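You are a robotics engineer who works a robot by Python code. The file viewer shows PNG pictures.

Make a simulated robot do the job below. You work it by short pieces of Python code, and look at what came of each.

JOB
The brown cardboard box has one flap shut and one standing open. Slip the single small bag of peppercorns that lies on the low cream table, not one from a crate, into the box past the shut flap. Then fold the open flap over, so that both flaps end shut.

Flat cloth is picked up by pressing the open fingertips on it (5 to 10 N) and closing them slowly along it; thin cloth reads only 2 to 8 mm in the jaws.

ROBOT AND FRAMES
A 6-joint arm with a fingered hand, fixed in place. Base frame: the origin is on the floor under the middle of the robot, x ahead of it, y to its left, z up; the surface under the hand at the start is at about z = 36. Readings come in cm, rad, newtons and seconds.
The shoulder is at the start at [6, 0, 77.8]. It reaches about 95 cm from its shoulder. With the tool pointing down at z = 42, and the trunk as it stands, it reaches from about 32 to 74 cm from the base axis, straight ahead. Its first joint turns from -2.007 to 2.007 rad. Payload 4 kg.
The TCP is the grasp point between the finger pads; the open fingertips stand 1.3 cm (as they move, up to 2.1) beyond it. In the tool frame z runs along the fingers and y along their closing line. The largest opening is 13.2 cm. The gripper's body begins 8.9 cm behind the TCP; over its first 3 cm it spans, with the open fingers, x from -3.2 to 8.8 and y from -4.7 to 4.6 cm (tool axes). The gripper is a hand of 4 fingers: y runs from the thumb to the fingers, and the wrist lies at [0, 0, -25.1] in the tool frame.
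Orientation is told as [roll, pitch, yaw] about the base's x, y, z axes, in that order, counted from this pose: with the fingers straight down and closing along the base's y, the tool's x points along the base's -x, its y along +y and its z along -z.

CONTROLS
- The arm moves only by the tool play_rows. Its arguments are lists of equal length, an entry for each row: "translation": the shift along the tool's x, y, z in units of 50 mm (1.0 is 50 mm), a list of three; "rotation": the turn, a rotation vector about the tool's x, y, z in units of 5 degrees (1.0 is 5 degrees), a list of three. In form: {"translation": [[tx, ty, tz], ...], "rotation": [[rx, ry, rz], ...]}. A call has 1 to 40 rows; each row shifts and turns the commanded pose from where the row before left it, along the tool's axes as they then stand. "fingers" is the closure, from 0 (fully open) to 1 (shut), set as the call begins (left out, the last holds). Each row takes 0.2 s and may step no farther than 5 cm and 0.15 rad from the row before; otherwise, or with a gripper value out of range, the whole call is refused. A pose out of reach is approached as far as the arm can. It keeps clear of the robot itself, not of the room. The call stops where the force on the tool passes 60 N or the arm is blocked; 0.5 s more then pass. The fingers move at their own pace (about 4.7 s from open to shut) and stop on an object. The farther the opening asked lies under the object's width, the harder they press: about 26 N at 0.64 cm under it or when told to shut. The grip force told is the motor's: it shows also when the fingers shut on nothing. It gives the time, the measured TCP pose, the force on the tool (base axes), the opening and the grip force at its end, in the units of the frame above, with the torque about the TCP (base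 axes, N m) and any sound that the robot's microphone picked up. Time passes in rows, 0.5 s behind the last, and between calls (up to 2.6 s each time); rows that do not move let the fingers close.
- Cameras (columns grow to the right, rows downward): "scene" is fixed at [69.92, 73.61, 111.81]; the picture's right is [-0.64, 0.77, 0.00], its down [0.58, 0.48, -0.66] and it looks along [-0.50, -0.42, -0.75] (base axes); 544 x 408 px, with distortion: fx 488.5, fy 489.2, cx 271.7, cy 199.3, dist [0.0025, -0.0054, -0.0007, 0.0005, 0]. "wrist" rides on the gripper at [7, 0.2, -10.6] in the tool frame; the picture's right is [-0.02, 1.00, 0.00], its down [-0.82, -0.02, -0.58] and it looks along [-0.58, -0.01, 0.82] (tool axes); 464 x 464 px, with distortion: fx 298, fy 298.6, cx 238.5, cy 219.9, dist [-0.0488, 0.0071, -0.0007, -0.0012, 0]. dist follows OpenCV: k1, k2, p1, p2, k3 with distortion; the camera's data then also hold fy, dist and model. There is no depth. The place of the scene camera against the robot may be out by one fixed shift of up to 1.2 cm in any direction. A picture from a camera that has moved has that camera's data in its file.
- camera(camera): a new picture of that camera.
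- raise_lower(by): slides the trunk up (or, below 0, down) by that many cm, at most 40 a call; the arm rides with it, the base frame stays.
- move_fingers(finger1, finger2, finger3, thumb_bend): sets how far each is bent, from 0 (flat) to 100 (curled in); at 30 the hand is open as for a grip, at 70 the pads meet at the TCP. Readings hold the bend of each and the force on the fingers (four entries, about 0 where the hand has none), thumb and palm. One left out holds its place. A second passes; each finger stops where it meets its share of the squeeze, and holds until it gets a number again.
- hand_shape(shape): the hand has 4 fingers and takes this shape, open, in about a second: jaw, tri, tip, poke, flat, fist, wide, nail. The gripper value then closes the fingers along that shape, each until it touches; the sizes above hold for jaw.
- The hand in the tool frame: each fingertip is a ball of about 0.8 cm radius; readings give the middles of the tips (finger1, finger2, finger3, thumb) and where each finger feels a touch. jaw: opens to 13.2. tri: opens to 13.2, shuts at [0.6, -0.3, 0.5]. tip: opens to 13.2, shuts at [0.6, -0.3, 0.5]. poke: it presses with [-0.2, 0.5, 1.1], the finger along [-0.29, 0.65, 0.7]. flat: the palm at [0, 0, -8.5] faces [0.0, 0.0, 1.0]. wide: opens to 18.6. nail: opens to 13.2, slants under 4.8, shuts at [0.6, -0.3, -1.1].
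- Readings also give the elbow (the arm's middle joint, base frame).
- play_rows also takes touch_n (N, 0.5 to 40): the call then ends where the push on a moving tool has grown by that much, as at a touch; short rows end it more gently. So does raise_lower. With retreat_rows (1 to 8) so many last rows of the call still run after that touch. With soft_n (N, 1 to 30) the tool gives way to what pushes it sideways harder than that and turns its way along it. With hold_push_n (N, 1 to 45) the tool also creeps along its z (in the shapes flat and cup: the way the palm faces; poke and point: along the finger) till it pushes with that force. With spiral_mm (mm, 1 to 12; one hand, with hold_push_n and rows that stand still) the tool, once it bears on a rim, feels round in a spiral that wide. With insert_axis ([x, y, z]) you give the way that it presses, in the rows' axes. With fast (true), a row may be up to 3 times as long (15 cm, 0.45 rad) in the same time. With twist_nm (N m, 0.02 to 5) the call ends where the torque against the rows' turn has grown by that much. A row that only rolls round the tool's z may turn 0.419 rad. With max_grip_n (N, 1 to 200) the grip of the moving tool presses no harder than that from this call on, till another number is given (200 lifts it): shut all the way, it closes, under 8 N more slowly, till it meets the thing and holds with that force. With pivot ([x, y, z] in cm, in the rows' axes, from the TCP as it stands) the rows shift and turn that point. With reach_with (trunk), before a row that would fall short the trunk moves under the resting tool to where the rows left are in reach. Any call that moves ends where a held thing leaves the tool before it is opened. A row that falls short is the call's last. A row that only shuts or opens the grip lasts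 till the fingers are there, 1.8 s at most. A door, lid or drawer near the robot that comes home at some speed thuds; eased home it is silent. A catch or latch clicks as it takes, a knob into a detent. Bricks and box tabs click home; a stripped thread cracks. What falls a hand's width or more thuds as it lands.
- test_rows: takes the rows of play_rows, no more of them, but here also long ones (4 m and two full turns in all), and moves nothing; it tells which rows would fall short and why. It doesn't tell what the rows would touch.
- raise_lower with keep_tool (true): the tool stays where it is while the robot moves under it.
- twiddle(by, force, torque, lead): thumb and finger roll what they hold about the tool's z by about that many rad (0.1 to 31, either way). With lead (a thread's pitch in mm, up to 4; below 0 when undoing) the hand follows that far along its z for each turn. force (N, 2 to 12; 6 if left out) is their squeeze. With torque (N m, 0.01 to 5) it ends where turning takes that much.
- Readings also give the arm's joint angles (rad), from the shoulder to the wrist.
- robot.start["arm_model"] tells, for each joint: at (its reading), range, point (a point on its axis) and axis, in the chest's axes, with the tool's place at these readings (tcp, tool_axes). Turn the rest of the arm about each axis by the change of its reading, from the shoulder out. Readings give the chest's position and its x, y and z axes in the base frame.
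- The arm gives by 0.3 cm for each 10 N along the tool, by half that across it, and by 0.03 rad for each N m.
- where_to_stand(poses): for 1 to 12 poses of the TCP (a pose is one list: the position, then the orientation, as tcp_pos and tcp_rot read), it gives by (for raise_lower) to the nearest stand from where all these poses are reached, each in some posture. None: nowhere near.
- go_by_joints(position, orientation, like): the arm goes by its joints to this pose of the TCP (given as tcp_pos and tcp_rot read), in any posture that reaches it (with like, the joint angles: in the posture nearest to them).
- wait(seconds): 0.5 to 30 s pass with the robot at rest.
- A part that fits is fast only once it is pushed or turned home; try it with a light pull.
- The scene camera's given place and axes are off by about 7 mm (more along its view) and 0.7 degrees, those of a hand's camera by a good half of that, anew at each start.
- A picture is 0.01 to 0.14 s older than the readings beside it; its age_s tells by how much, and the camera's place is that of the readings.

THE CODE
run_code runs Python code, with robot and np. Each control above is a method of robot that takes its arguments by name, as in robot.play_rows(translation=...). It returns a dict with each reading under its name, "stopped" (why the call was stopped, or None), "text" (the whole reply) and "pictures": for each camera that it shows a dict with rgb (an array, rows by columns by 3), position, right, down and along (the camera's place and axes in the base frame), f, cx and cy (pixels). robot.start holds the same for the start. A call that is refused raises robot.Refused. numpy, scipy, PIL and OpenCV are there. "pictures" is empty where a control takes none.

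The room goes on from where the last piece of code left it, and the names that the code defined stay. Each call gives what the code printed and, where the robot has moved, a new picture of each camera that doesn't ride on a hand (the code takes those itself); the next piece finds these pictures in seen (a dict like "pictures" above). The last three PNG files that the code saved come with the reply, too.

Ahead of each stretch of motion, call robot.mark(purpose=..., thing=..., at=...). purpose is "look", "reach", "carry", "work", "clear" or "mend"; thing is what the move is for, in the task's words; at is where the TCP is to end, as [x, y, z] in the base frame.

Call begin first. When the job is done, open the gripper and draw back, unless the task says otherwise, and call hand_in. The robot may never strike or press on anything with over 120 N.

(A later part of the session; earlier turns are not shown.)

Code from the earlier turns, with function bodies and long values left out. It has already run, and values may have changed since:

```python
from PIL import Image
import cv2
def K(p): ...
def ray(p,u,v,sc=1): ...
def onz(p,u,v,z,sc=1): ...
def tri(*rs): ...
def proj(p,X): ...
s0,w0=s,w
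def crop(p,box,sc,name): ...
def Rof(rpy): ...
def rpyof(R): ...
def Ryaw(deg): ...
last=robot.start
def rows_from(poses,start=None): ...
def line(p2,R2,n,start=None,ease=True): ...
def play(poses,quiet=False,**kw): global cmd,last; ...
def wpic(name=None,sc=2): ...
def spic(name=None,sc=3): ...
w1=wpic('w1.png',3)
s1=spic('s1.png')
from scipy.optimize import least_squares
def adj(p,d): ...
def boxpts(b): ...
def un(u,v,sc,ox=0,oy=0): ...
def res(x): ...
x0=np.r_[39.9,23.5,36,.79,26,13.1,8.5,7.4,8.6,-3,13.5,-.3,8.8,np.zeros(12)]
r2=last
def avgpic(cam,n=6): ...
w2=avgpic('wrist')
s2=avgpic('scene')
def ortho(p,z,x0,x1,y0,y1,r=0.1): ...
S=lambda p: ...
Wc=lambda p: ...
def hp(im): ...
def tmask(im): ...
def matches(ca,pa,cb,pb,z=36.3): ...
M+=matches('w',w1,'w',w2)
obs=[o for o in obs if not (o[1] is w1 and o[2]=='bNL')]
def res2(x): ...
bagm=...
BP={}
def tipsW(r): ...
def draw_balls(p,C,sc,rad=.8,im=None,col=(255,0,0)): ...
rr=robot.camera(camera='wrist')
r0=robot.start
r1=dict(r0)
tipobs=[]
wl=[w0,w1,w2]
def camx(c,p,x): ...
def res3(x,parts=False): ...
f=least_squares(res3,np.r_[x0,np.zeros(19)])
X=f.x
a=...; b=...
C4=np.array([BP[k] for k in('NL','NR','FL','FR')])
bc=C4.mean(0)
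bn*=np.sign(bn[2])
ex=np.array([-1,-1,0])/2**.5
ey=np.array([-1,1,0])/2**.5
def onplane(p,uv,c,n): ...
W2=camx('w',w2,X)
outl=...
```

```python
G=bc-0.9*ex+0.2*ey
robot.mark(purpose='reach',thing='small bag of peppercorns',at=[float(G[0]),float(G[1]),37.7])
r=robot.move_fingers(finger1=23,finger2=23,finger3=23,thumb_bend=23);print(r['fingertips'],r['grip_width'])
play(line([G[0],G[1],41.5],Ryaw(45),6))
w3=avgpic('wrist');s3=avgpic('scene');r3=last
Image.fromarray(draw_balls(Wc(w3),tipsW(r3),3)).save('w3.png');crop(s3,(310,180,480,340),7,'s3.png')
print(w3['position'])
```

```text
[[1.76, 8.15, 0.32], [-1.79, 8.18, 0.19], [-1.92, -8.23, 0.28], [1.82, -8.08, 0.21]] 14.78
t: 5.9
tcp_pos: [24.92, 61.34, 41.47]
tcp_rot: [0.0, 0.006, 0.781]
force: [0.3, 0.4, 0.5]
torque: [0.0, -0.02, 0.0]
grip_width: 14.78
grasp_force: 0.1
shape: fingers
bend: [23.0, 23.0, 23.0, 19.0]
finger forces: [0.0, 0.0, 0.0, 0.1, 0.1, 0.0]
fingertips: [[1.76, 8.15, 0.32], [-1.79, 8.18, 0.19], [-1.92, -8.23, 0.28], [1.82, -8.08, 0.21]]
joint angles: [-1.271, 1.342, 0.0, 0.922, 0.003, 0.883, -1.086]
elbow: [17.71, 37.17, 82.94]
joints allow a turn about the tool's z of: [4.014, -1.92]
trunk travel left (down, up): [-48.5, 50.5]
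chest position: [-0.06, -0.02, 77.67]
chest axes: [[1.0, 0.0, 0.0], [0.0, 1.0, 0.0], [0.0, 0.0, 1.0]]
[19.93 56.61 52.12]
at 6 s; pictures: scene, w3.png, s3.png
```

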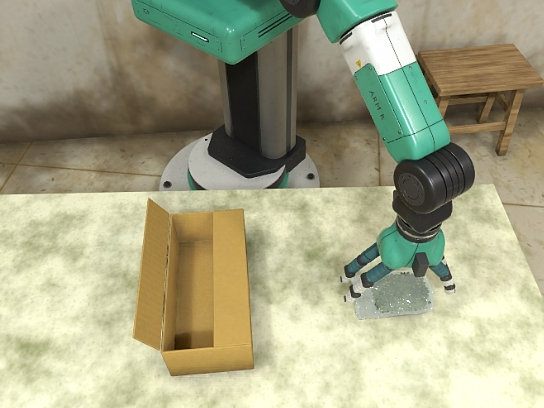

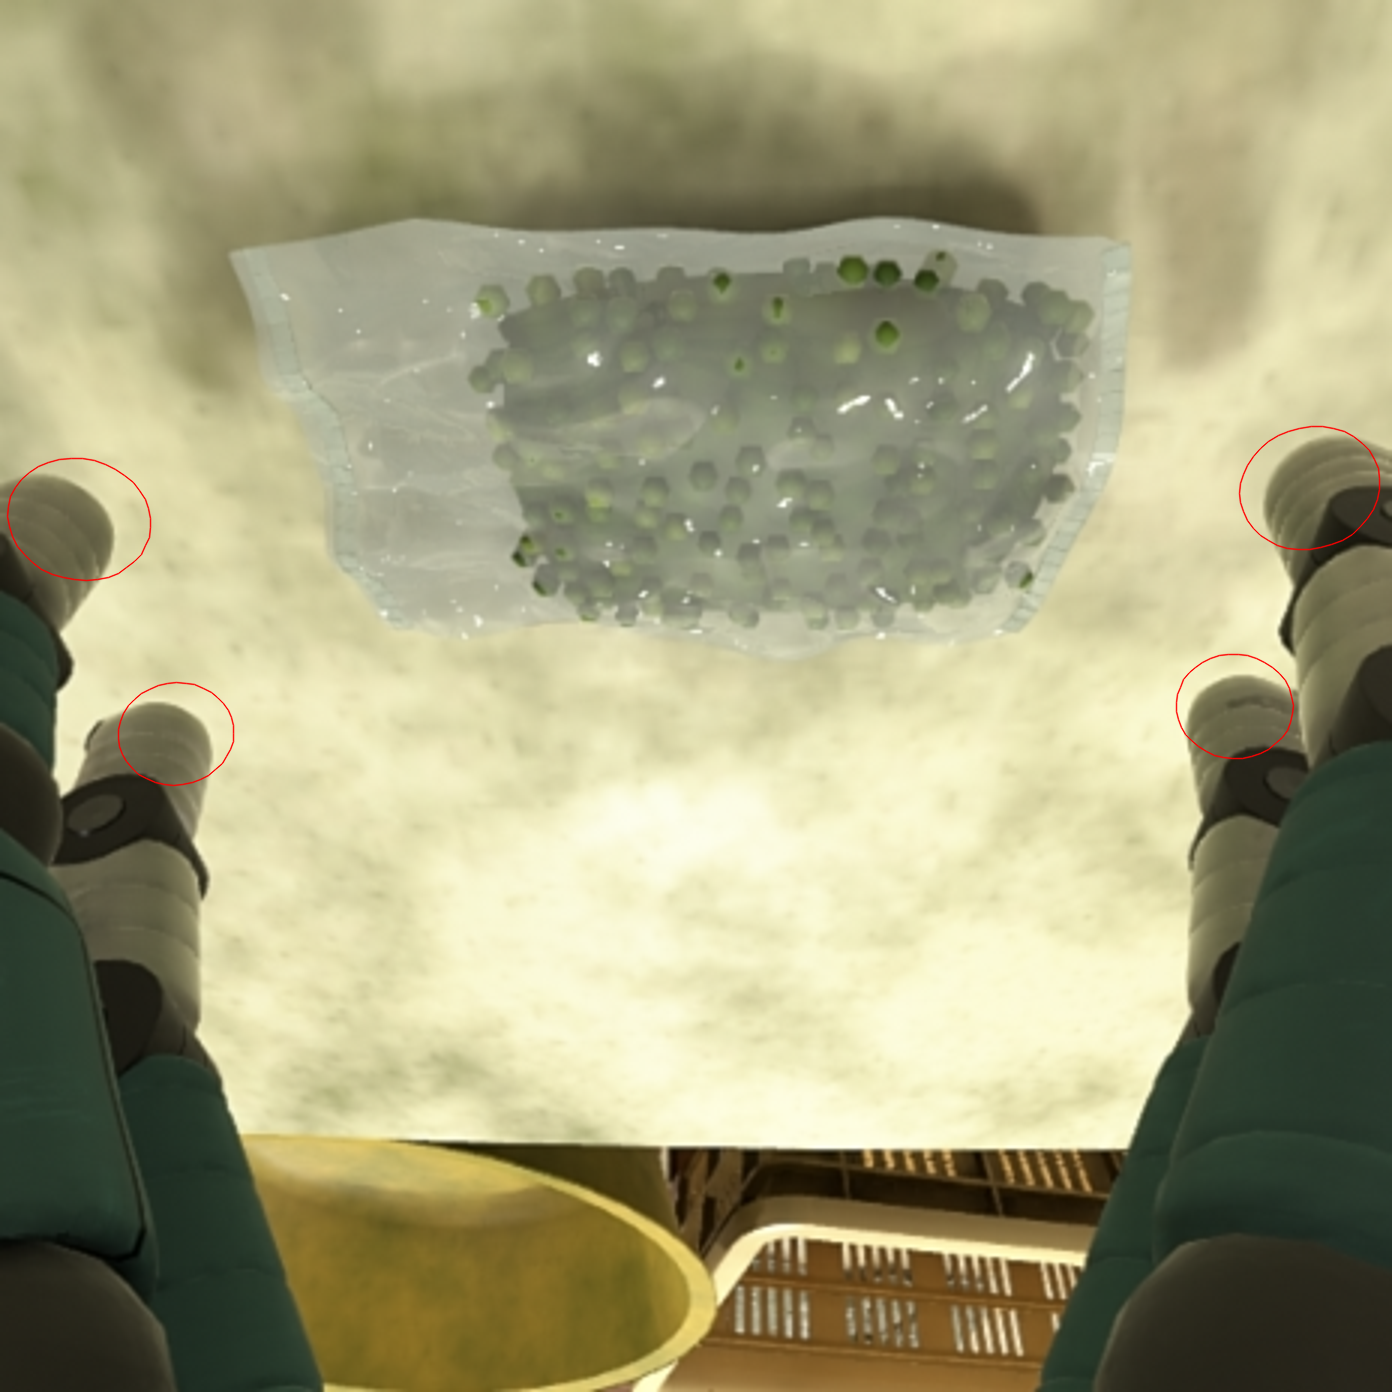

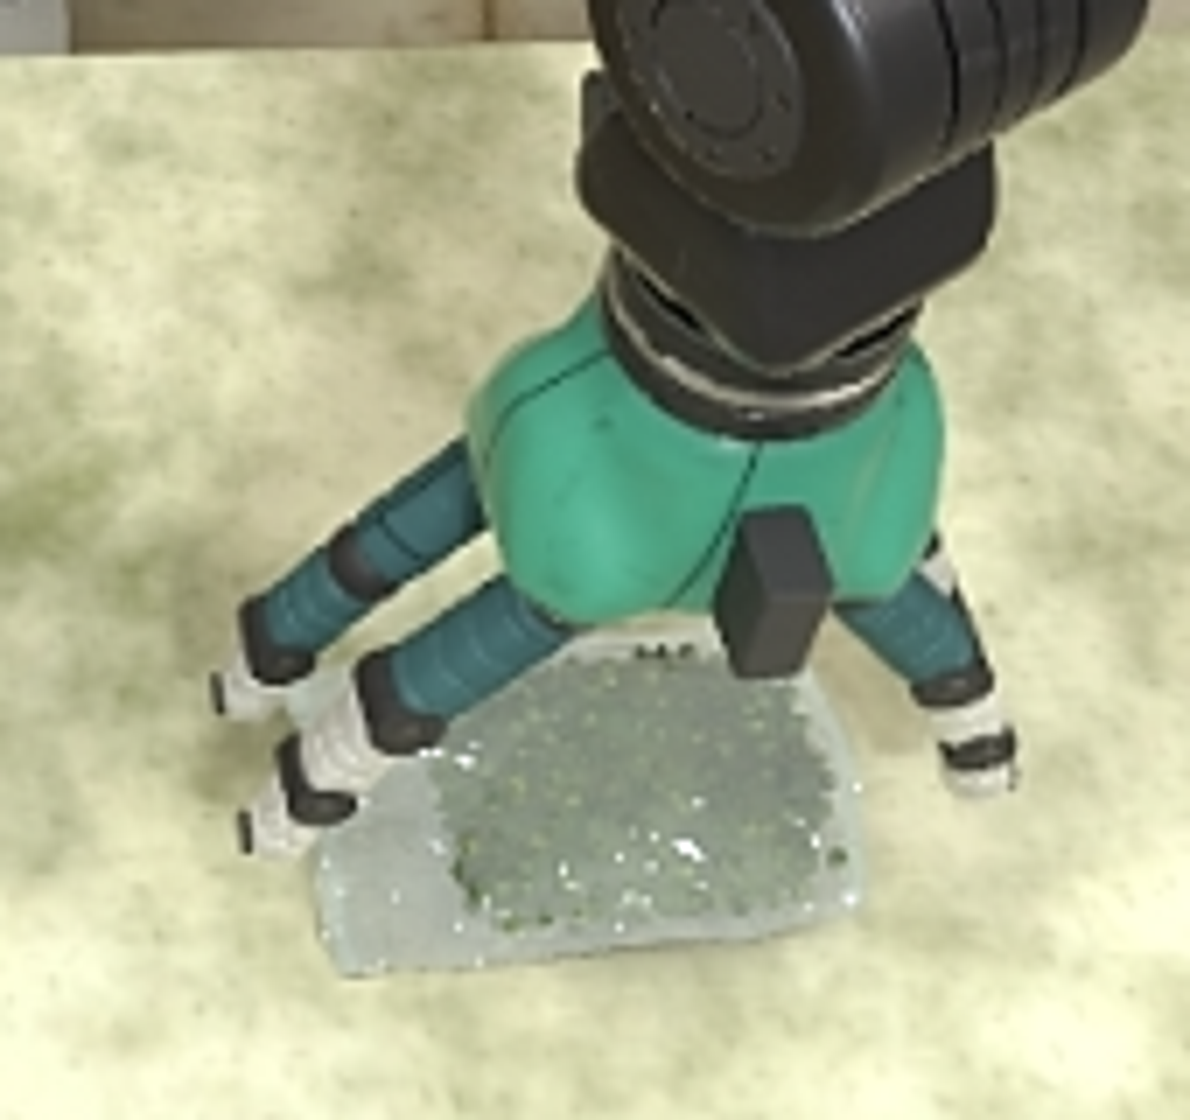

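```python
W3=Wc(w3)
m3=dict(NL=(230,253),NR=(1131,241),FL=(388,630),FR=(1021,633),p1=(1019,575),p2=(492,300),p3=(927,279),p4=(887,272),p5=(524,554),p6=(546,581),p7=(1059,488),p9=(846,349))
for n,q in m3.items():
    P,e=tri(ray(S(s2),*un(*bagm[n][0],14,340,260)),ray(W3,*q,3));print(n,np.round([(P-bc)@ex,(P-bc)@ey,P[2]-X[2]],2),np.round(P-BP[n],2),round(e[0],2))
# tail edge: intersect wrist rays with the scene's outline
so=np.array([un(*q,14,340,260) for q in [(135,245),(150,290),(175,330),(187,390),(195,450),(200,530),(205,600),(208,660),(220,740),(245,800),(268,835)]])
for q in [(243,290),(256,335),(266,380),(277,398),(297,415),(308,450),(325,480),(327,520),(329,555),(352,580),(375,610)]:
    best=[]
    for z in np.arange(36.3,39,.05):
        P=onz(W3,*q,z,3);uv=proj(S(s2),P)[0];best.append((abs(uv[0]-np.interp(uv[1],so[:,1],so[:,0])),z))
    P=onz(W3,*q,min(best)[1],3);print(q,np.round([(P-bc)@ex,(P-bc)@ey,P[2]-X[2]],2))
# top of pillow
for a,b in [((703,474),(733,513)),((750,459),(805,490)),((709,542),(737,612)),((748,553),(798,625)),((886,459),(1003,487)),((598,494),(577,560)),((982,445),(1143,452)),((654,490),(663,542)),((738,490),(785,535))]:
    P,e=tri(ray(W3,*a,3),ray(W2,*un(*b,8,190,100)));print(np.round([(P-bc)@ex,(P-bc)@ey,P[2]-X[2]],2),round(e[0],2))
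```

```text
NL [ 3.64 -6.41  1.48] [0.07 0.03 0.09] 0.03
NR [3.56 6.25 2.5 ] [0.06 0.03 0.1 ] 0.04
FL [-3.75 -6.15  0.22] [0.04 0.02 0.1 ] 0.04
FR [-3.63  6.25  1.12] [0.   0.01 0.02] 0.01
p1 [-2.26  5.96  1.29] [ 0.09 -0.02  0.07] 0.01
p2 [ 2.9  -2.6   1.88] [0.03 0.07 0.08] 0.02
p3 [3.08 3.55 2.31] [0.07 0.04 0.13] 0.0
p4 [3.16 3.   2.23] [0.08 0.04 0.14] 0.0
p5 [-1.7  -2.96  1.01] [0.03 0.03 0.07] 0.01
p6 [-2.28 -2.72  0.93] [0.02 0.04 0.05] 0.06
p7 [-0.43  6.25  1.58] [0.08 0.02 0.13] 0.0
p9 [2.24 2.42 2.61] [0.04 0.02 0.07] 0.0
(243, 290) [ 3.1  -6.36  1.46]
(256, 335) [ 2.49 -6.27  1.66]
(266, 380) [ 1.86 -6.25  1.81]
(277, 398) [ 1.53 -6.24  1.66]
(297, 415) [ 1.11 -6.2   1.26]
(308, 450) [ 0.47 -6.24  1.16]
(325, 480) [-0.24 -6.3   0.76]
(327, 520) [-0.94 -6.4   0.91]
(329, 555) [-1.58 -6.51  1.01]
(352, 580) [-2.42 -6.49  0.46]
(375, 610) [-3.23 -6.31  0.26]
[0.18 0.35 1.9 ] 0.05
[0.49 1.1  2.13] 0.05
[-1.02  0.39  1.93] 0.05
[-1.06  1.03  2.29] 0.05
[0.6  3.12 2.62] 0.01
[-0.14 -1.36  1.97] 0.0
[-0.04  5.16  0.63] 0.02
[ 0.02 -0.43  2.14] 0.04
[-0.05  0.9   2.07] 0.04
at 6 s; pictures: none, as the robot has not moved
```

```python
ps=[(np.array([G[0],G[1],z]),Ryaw(45)) for z in [41,40.5,40,39.5,39,38.6,38.3,38.05,37.85,37.7,37.55,37.4,37.25,37.1,36.95]]
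play(ps,touch_n=3,max_grip_n=8)
w4=avgpic('wrist',3);s4=avgpic('scene',3);r4=last
Image.fromarray(draw_balls(Wc(w4),tipsW(r4),3)).save('w3.png');crop(s4,(310,200,480,340),7,'s3.png')
```

```text
t: 9.3
tcp_pos: [24.79, 61.27, 37.1]
tcp_rot: [0.0, 0.004, 0.781]
force: [-0.1, -0.5, 0.7]
torque: [-0.02, 0.0, 0.02]
grip_width: 14.78
grasp_force: 0.0
shape: fingers
bend: [23.0, 23.0, 23.0, 19.0]
finger forces: [0.1, 0.0, 0.1, 0.1, 0.0, 0.1]
fingertips: [[1.76, 8.15, 0.32], [-1.79, 8.18, 0.19], [-1.92, -8.23, 0.28], [1.82, -8.08, 0.21]]
joint angles: [-1.272, 1.44, 0.0, 0.848, 0.003, 0.857, -1.084]
elbow: [17.57, 37.48, 79.43]
joints allow a turn about the tool's z of: [4.014, -1.92]
trunk travel left (down, up): [-48.5, 50.5]
chest position: [-0.06, -0.02, 77.67]
chest axes: [[1.0, 0.0, 0.0], [0.0, 1.0, -0.0001], [0.0, 0.0001, 1.0]]
at 9 s; pictures: scene, w3.png, s3.png
```

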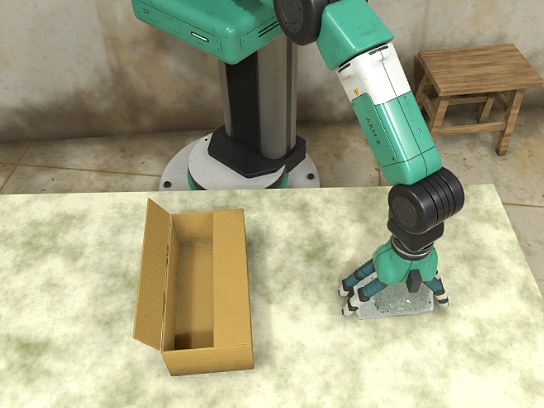

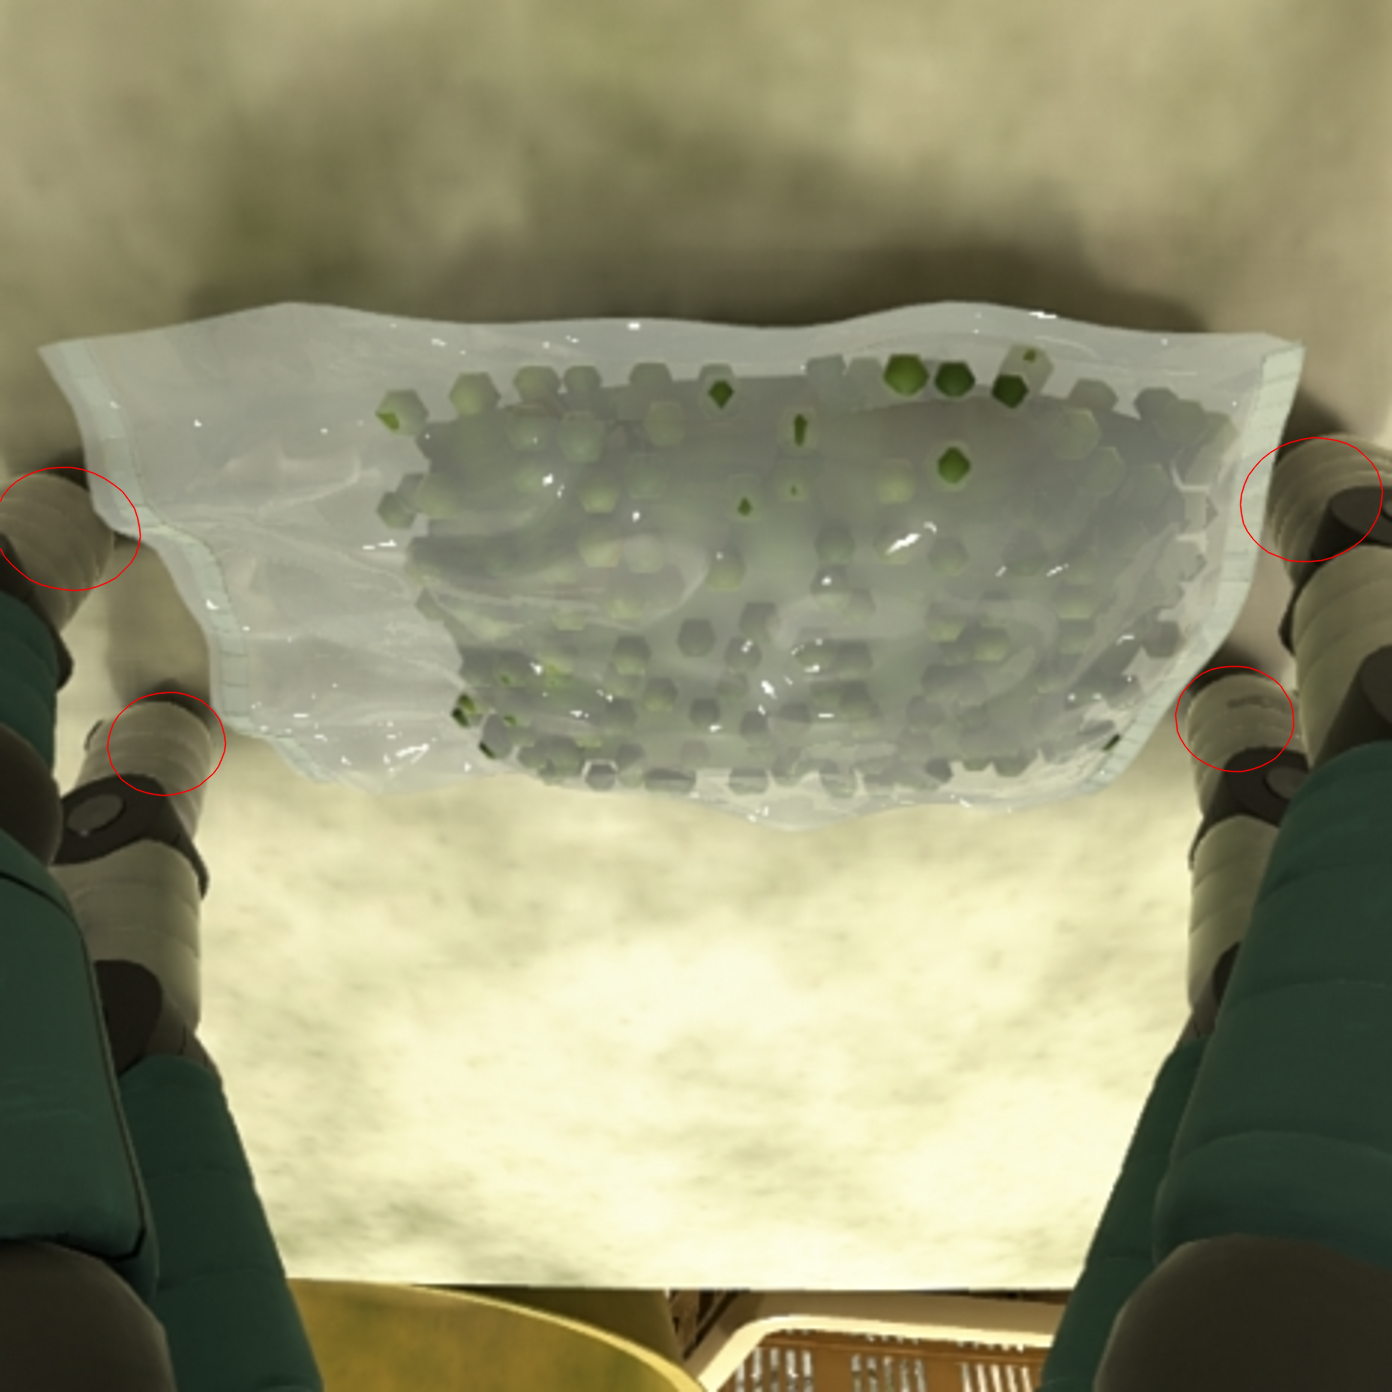

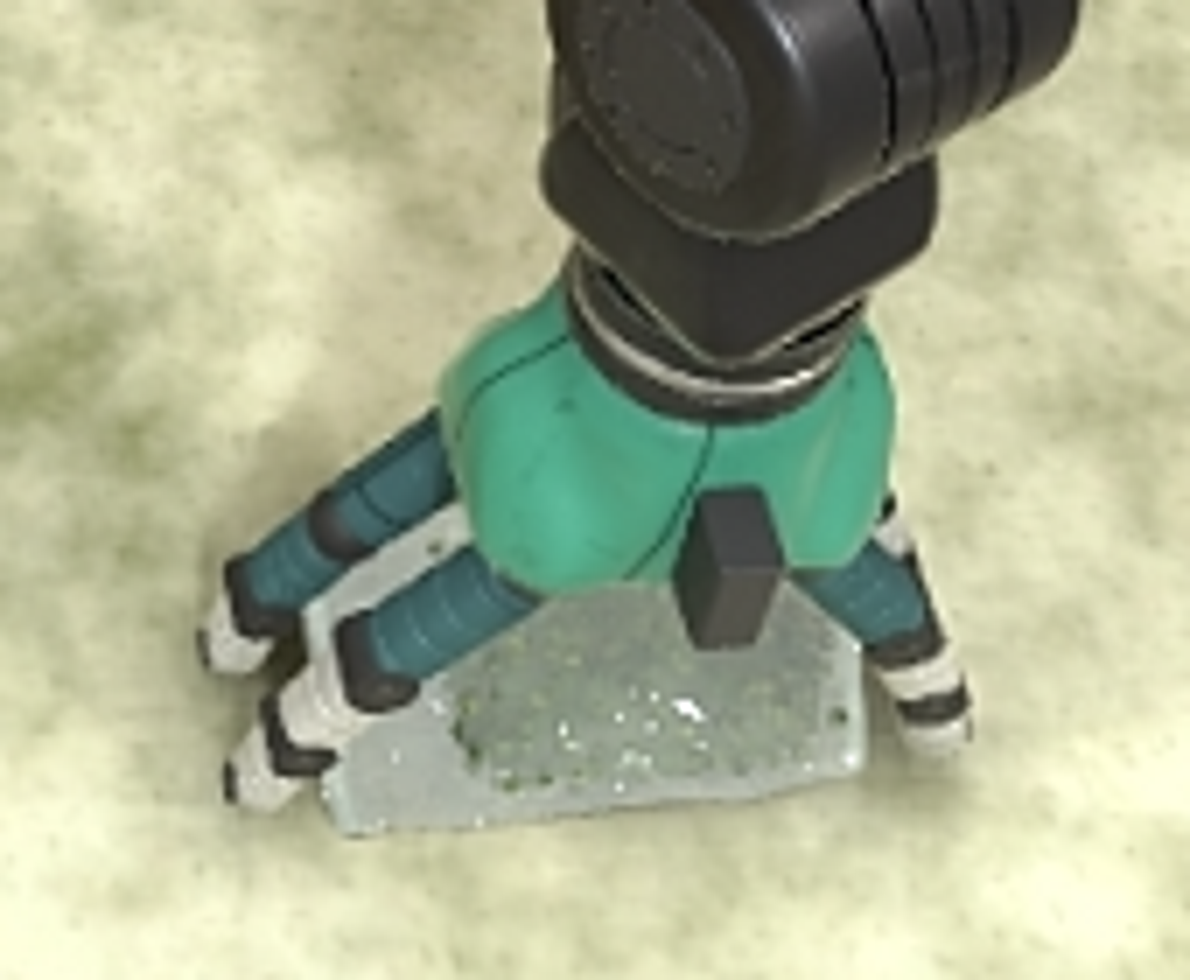

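```python
r=robot.move_fingers(finger1=38,finger2=38,finger3=37,thumb_bend=38);print(r['text']);last=r
w5=avgpic('wrist',3);s5=avgpic('scene',3);r5=last
Image.fromarray(draw_balls(Wc(w5),tipsW(r5),3)).save('w3.png');crop(s5,(310,200,480,340),7,'s3.png')
```

```text
t: 10.3
tcp_pos: [24.8, 61.29, 37.14]
tcp_rot: [0.0, 0.004, 0.781]
force: [-0.2, 0.4, -0.5]
mean force: [0.03, 0.09, -0.18]
torque: [0.01, 0.04, -0.03]
grip_width: 14.52
grasp_force: 0.2
shape: fingers
bend: [26.0, 26.0, 26.0, 20.0]
finger forces: [0.0, 0.1, 0.2, 0.0, 0.0, 0.0]
fingertips: [[1.75, 7.73, 0.23], [-1.79, 7.85, 0.27], [-1.79, -7.78, 0.22], [1.73, -8.25, 0.11]]
joint angles: [-1.272, 1.44, 0.0, 0.848, 0.003, 0.857, -1.084]
elbow: [17.57, 37.48, 79.43]
trunk travel left (down, up): [-48.5, 50.5]
chest position: [-0.06, -0.02, 77.67]
chest axes: [[1.0, 0.0, 0.0], [0.0, 1.0, 0.0], [0.0, 0.0, 1.0]]
at 10 s; pictures: scene, w3.png, s3.png
```

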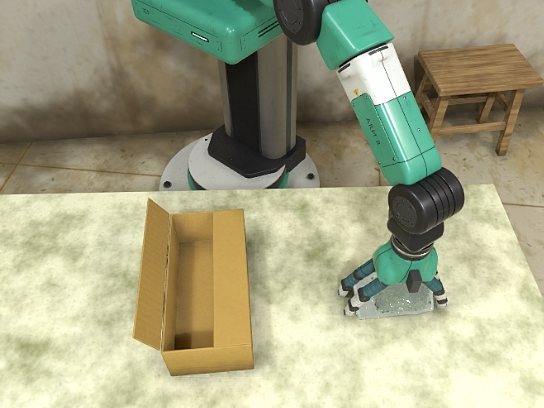

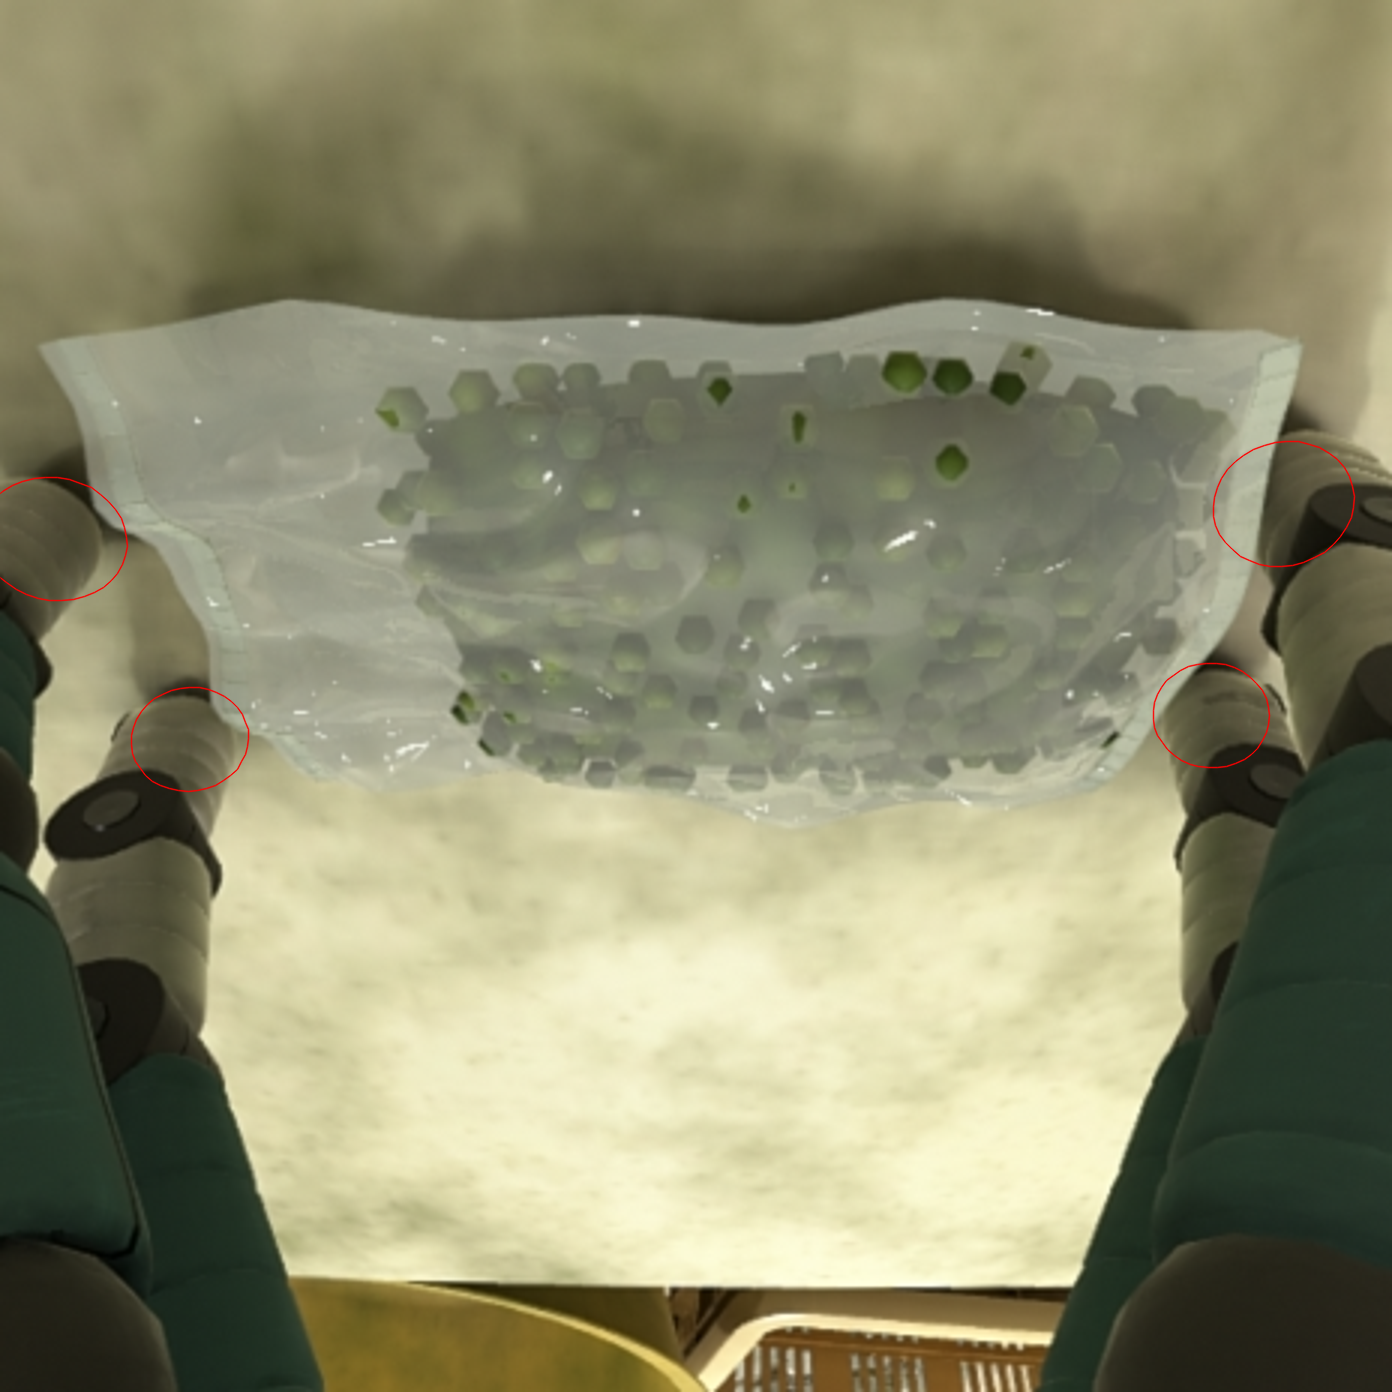

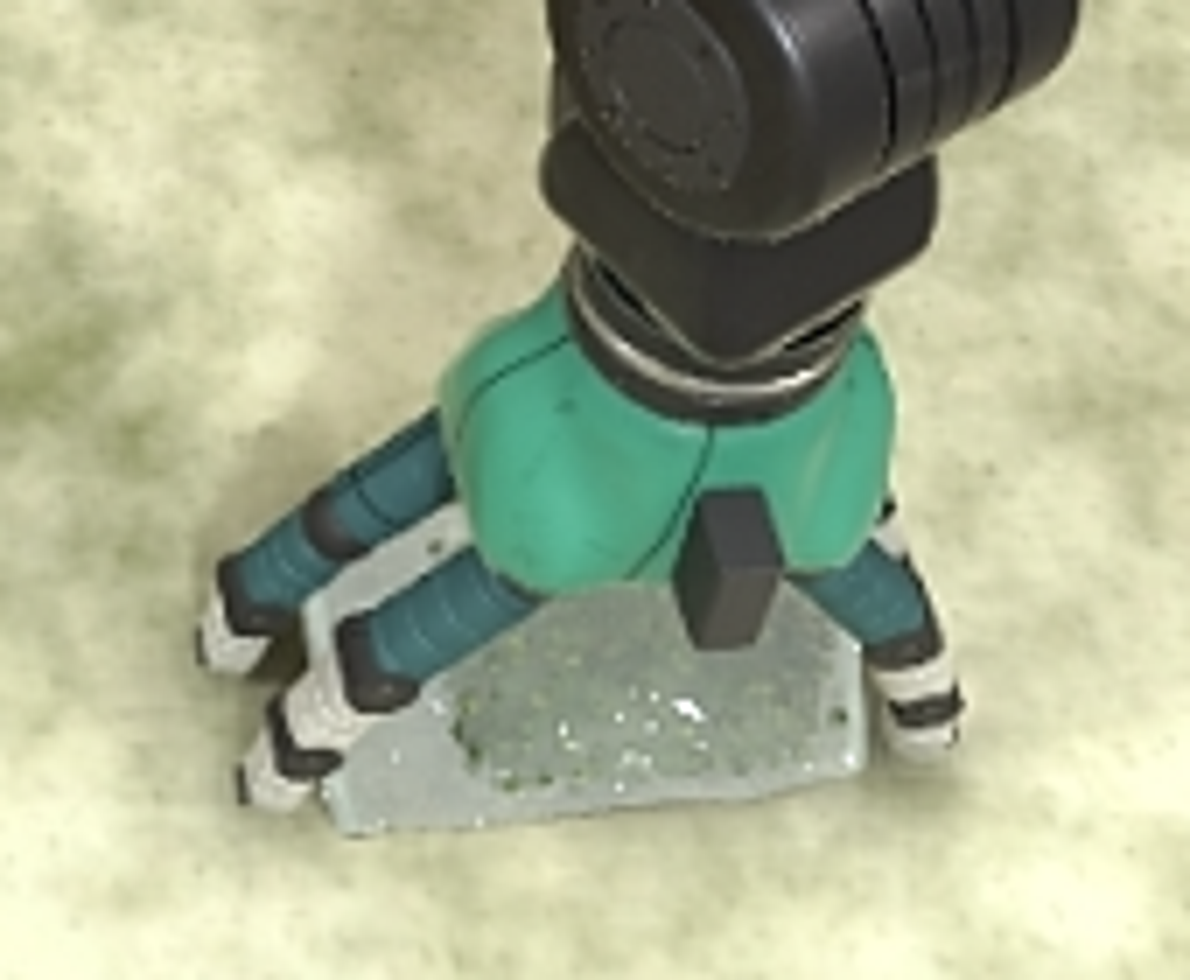

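```python
r=robot.wait(seconds=1.0);print(r['text']);last=r
w5=avgpic('wrist',3);s5=avgpic('scene',3);r5=last
Image.fromarray(draw_balls(Wc(w5),tipsW(r5),3)).save('w3.png');crop(s5,(310,200,480,340),7,'s3.png')
```

```text
t: 11.3
tcp_pos: [24.79, 61.3, 37.15]
tcp_rot: [0.002, 0.004, 0.781]
force: [0.0, -0.2, 0.7]
mean force: [-0.17, 0.3, 0.13]
torque: [0.01, 0.04, 0.0]
grip_width: 13.9
grasp_force: 0.2
shape: fingers
bend: [29.0, 29.0, 26.0, 22.0]
finger forces: [0.2, 0.3, 0.0, 0.0, 0.0, 0.1]
fingertips: [[1.78, 7.53, 0.36], [-1.78, 7.63, 0.43], [-1.79, -7.78, 0.22], [1.77, -7.94, 0.39]]
joint angles: [-1.272, 1.44, 0.0, 0.848, 0.003, 0.855, -1.086]
elbow: [17.57, 37.48, 79.43]
trunk travel left (down, up): [-48.5, 50.5]
chest position: [-0.06, -0.02, 77.67]
chest axes: [[1.0, 0.0, 0.0], [0.0, 1.0, 0.0], [0.0, 0.0, 1.0]]
at 11 s; pictures: scene, w3.png, s3.png
```

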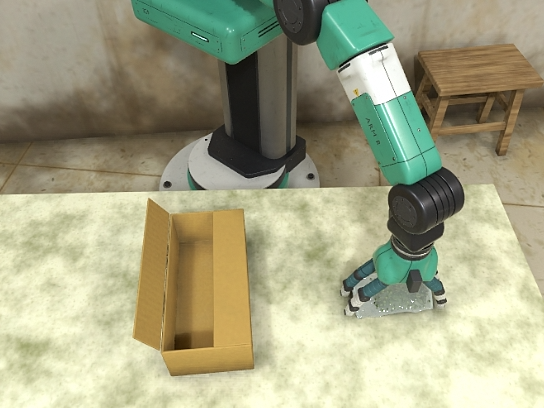

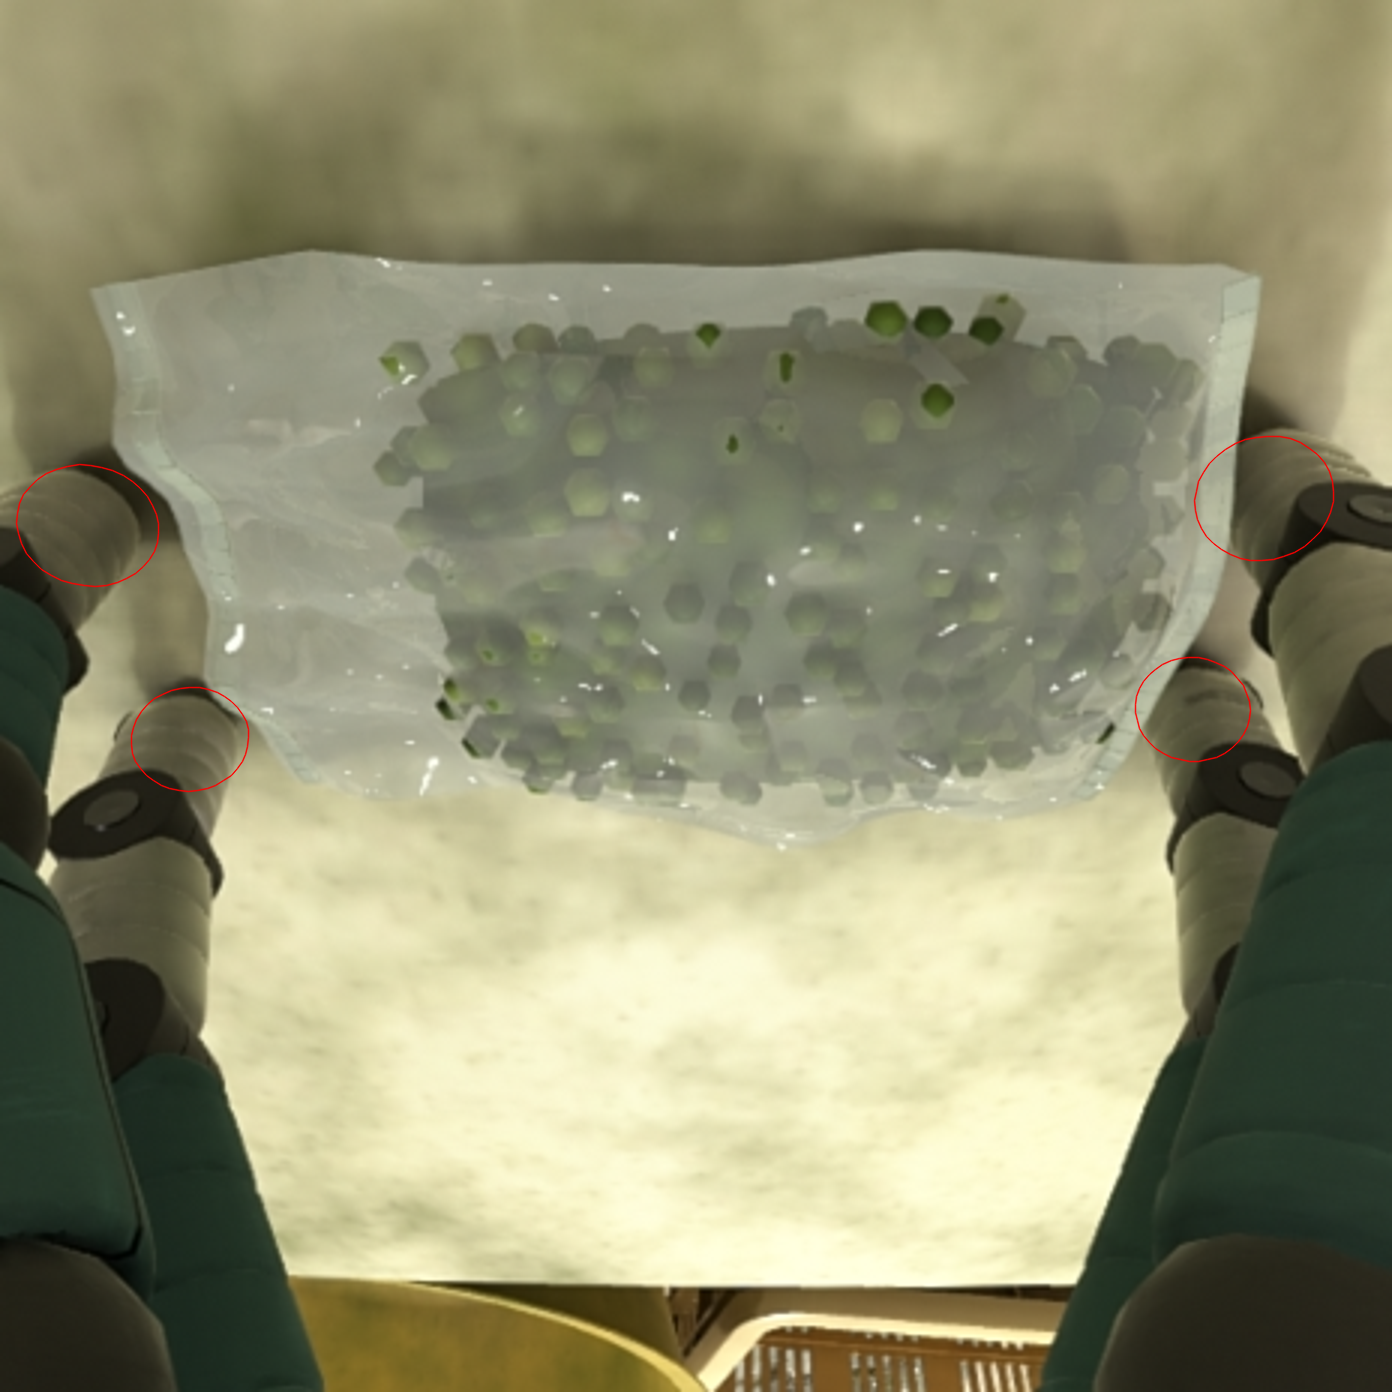

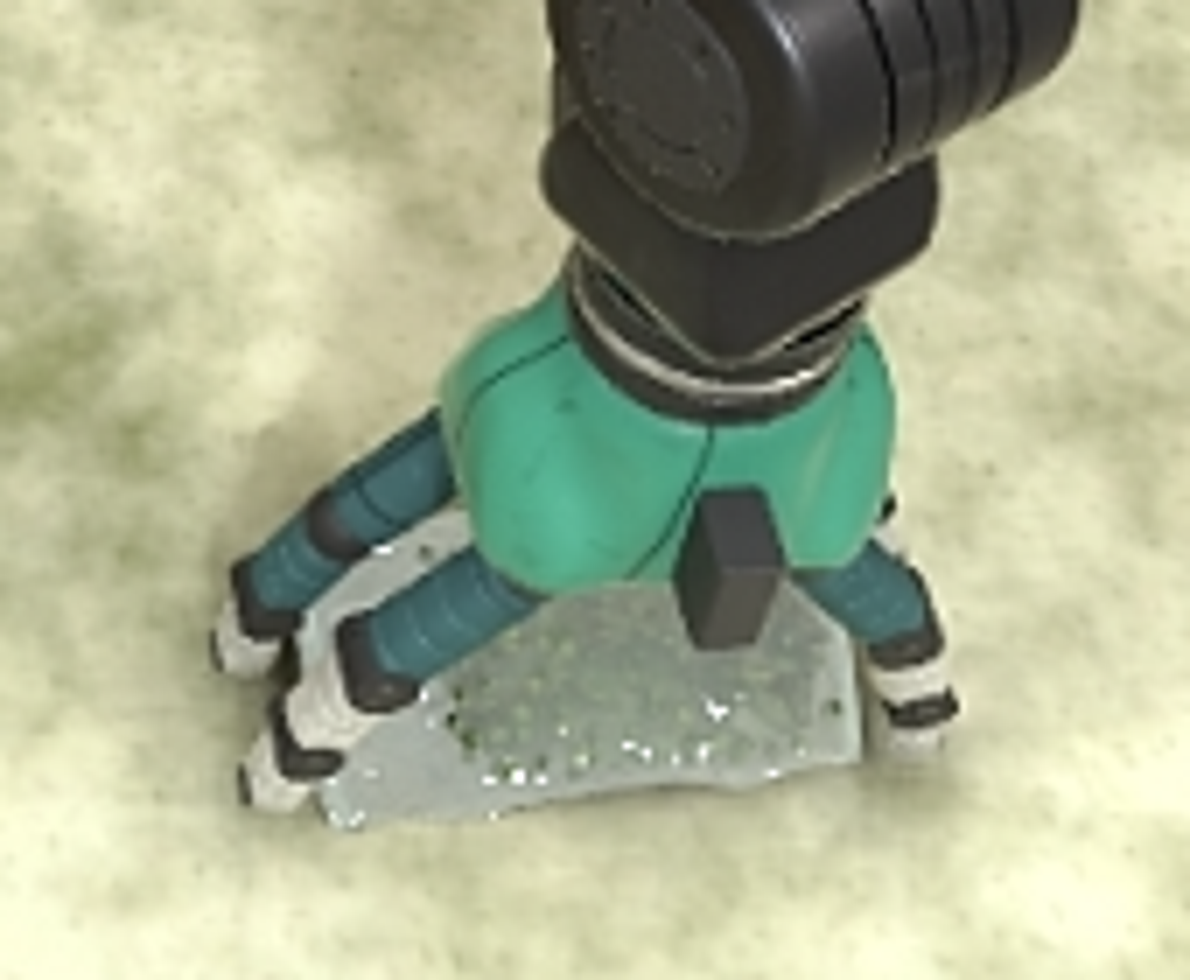

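```python
r=robot.wait(seconds=1.5);print(r['text']);last=r
w6=avgpic('wrist',3);s6=avgpic('scene',3);r6=last
Image.fromarray(draw_balls(Wc(w6),tipsW(r6),3)).save('w3.png');crop(s6,(310,200,480,340),7,'s3.png')
```

```text
t: 12.9
tcp_pos: [24.91, 61.19, 37.23]
tcp_rot: [0.003, 0.004, 0.784]
force: [0.1, 1.1, 1.7]
mean force: [-0.24, 0.56, 0.66]
torque: [0.04, 0.06, -0.01]
grip_width: 13.32
grasp_force: 0.4
shape: fingers
bend: [32.0, 32.0, 26.0, 25.0]
finger forces: [0.7, 0.4, 0.0, 0.0, 0.0, 0.0]
fingertips: [[1.74, 6.98, 0.5], [-1.83, 7.15, 0.46], [-1.79, -7.78, 0.22], [1.79, -7.73, 0.32]]
touch: [[1.76, 7.0, 1.26], [-1.81, 7.05, 1.2], -, -]
joint angles: [-1.272, 1.438, 0.0, 0.85, 0.005, 0.855, -1.087]
elbow: [17.57, 37.48, 79.43]
trunk travel left (down, up): [-48.5, 50.5]
chest position: [-0.06, -0.02, 77.67]
chest axes: [[1.0, 0.0, 0.0], [0.0, 1.0, 0.0001], [0.0, -0.0001, 1.0]]
at 13 s; pictures: scene, w3.png, s3.png
```

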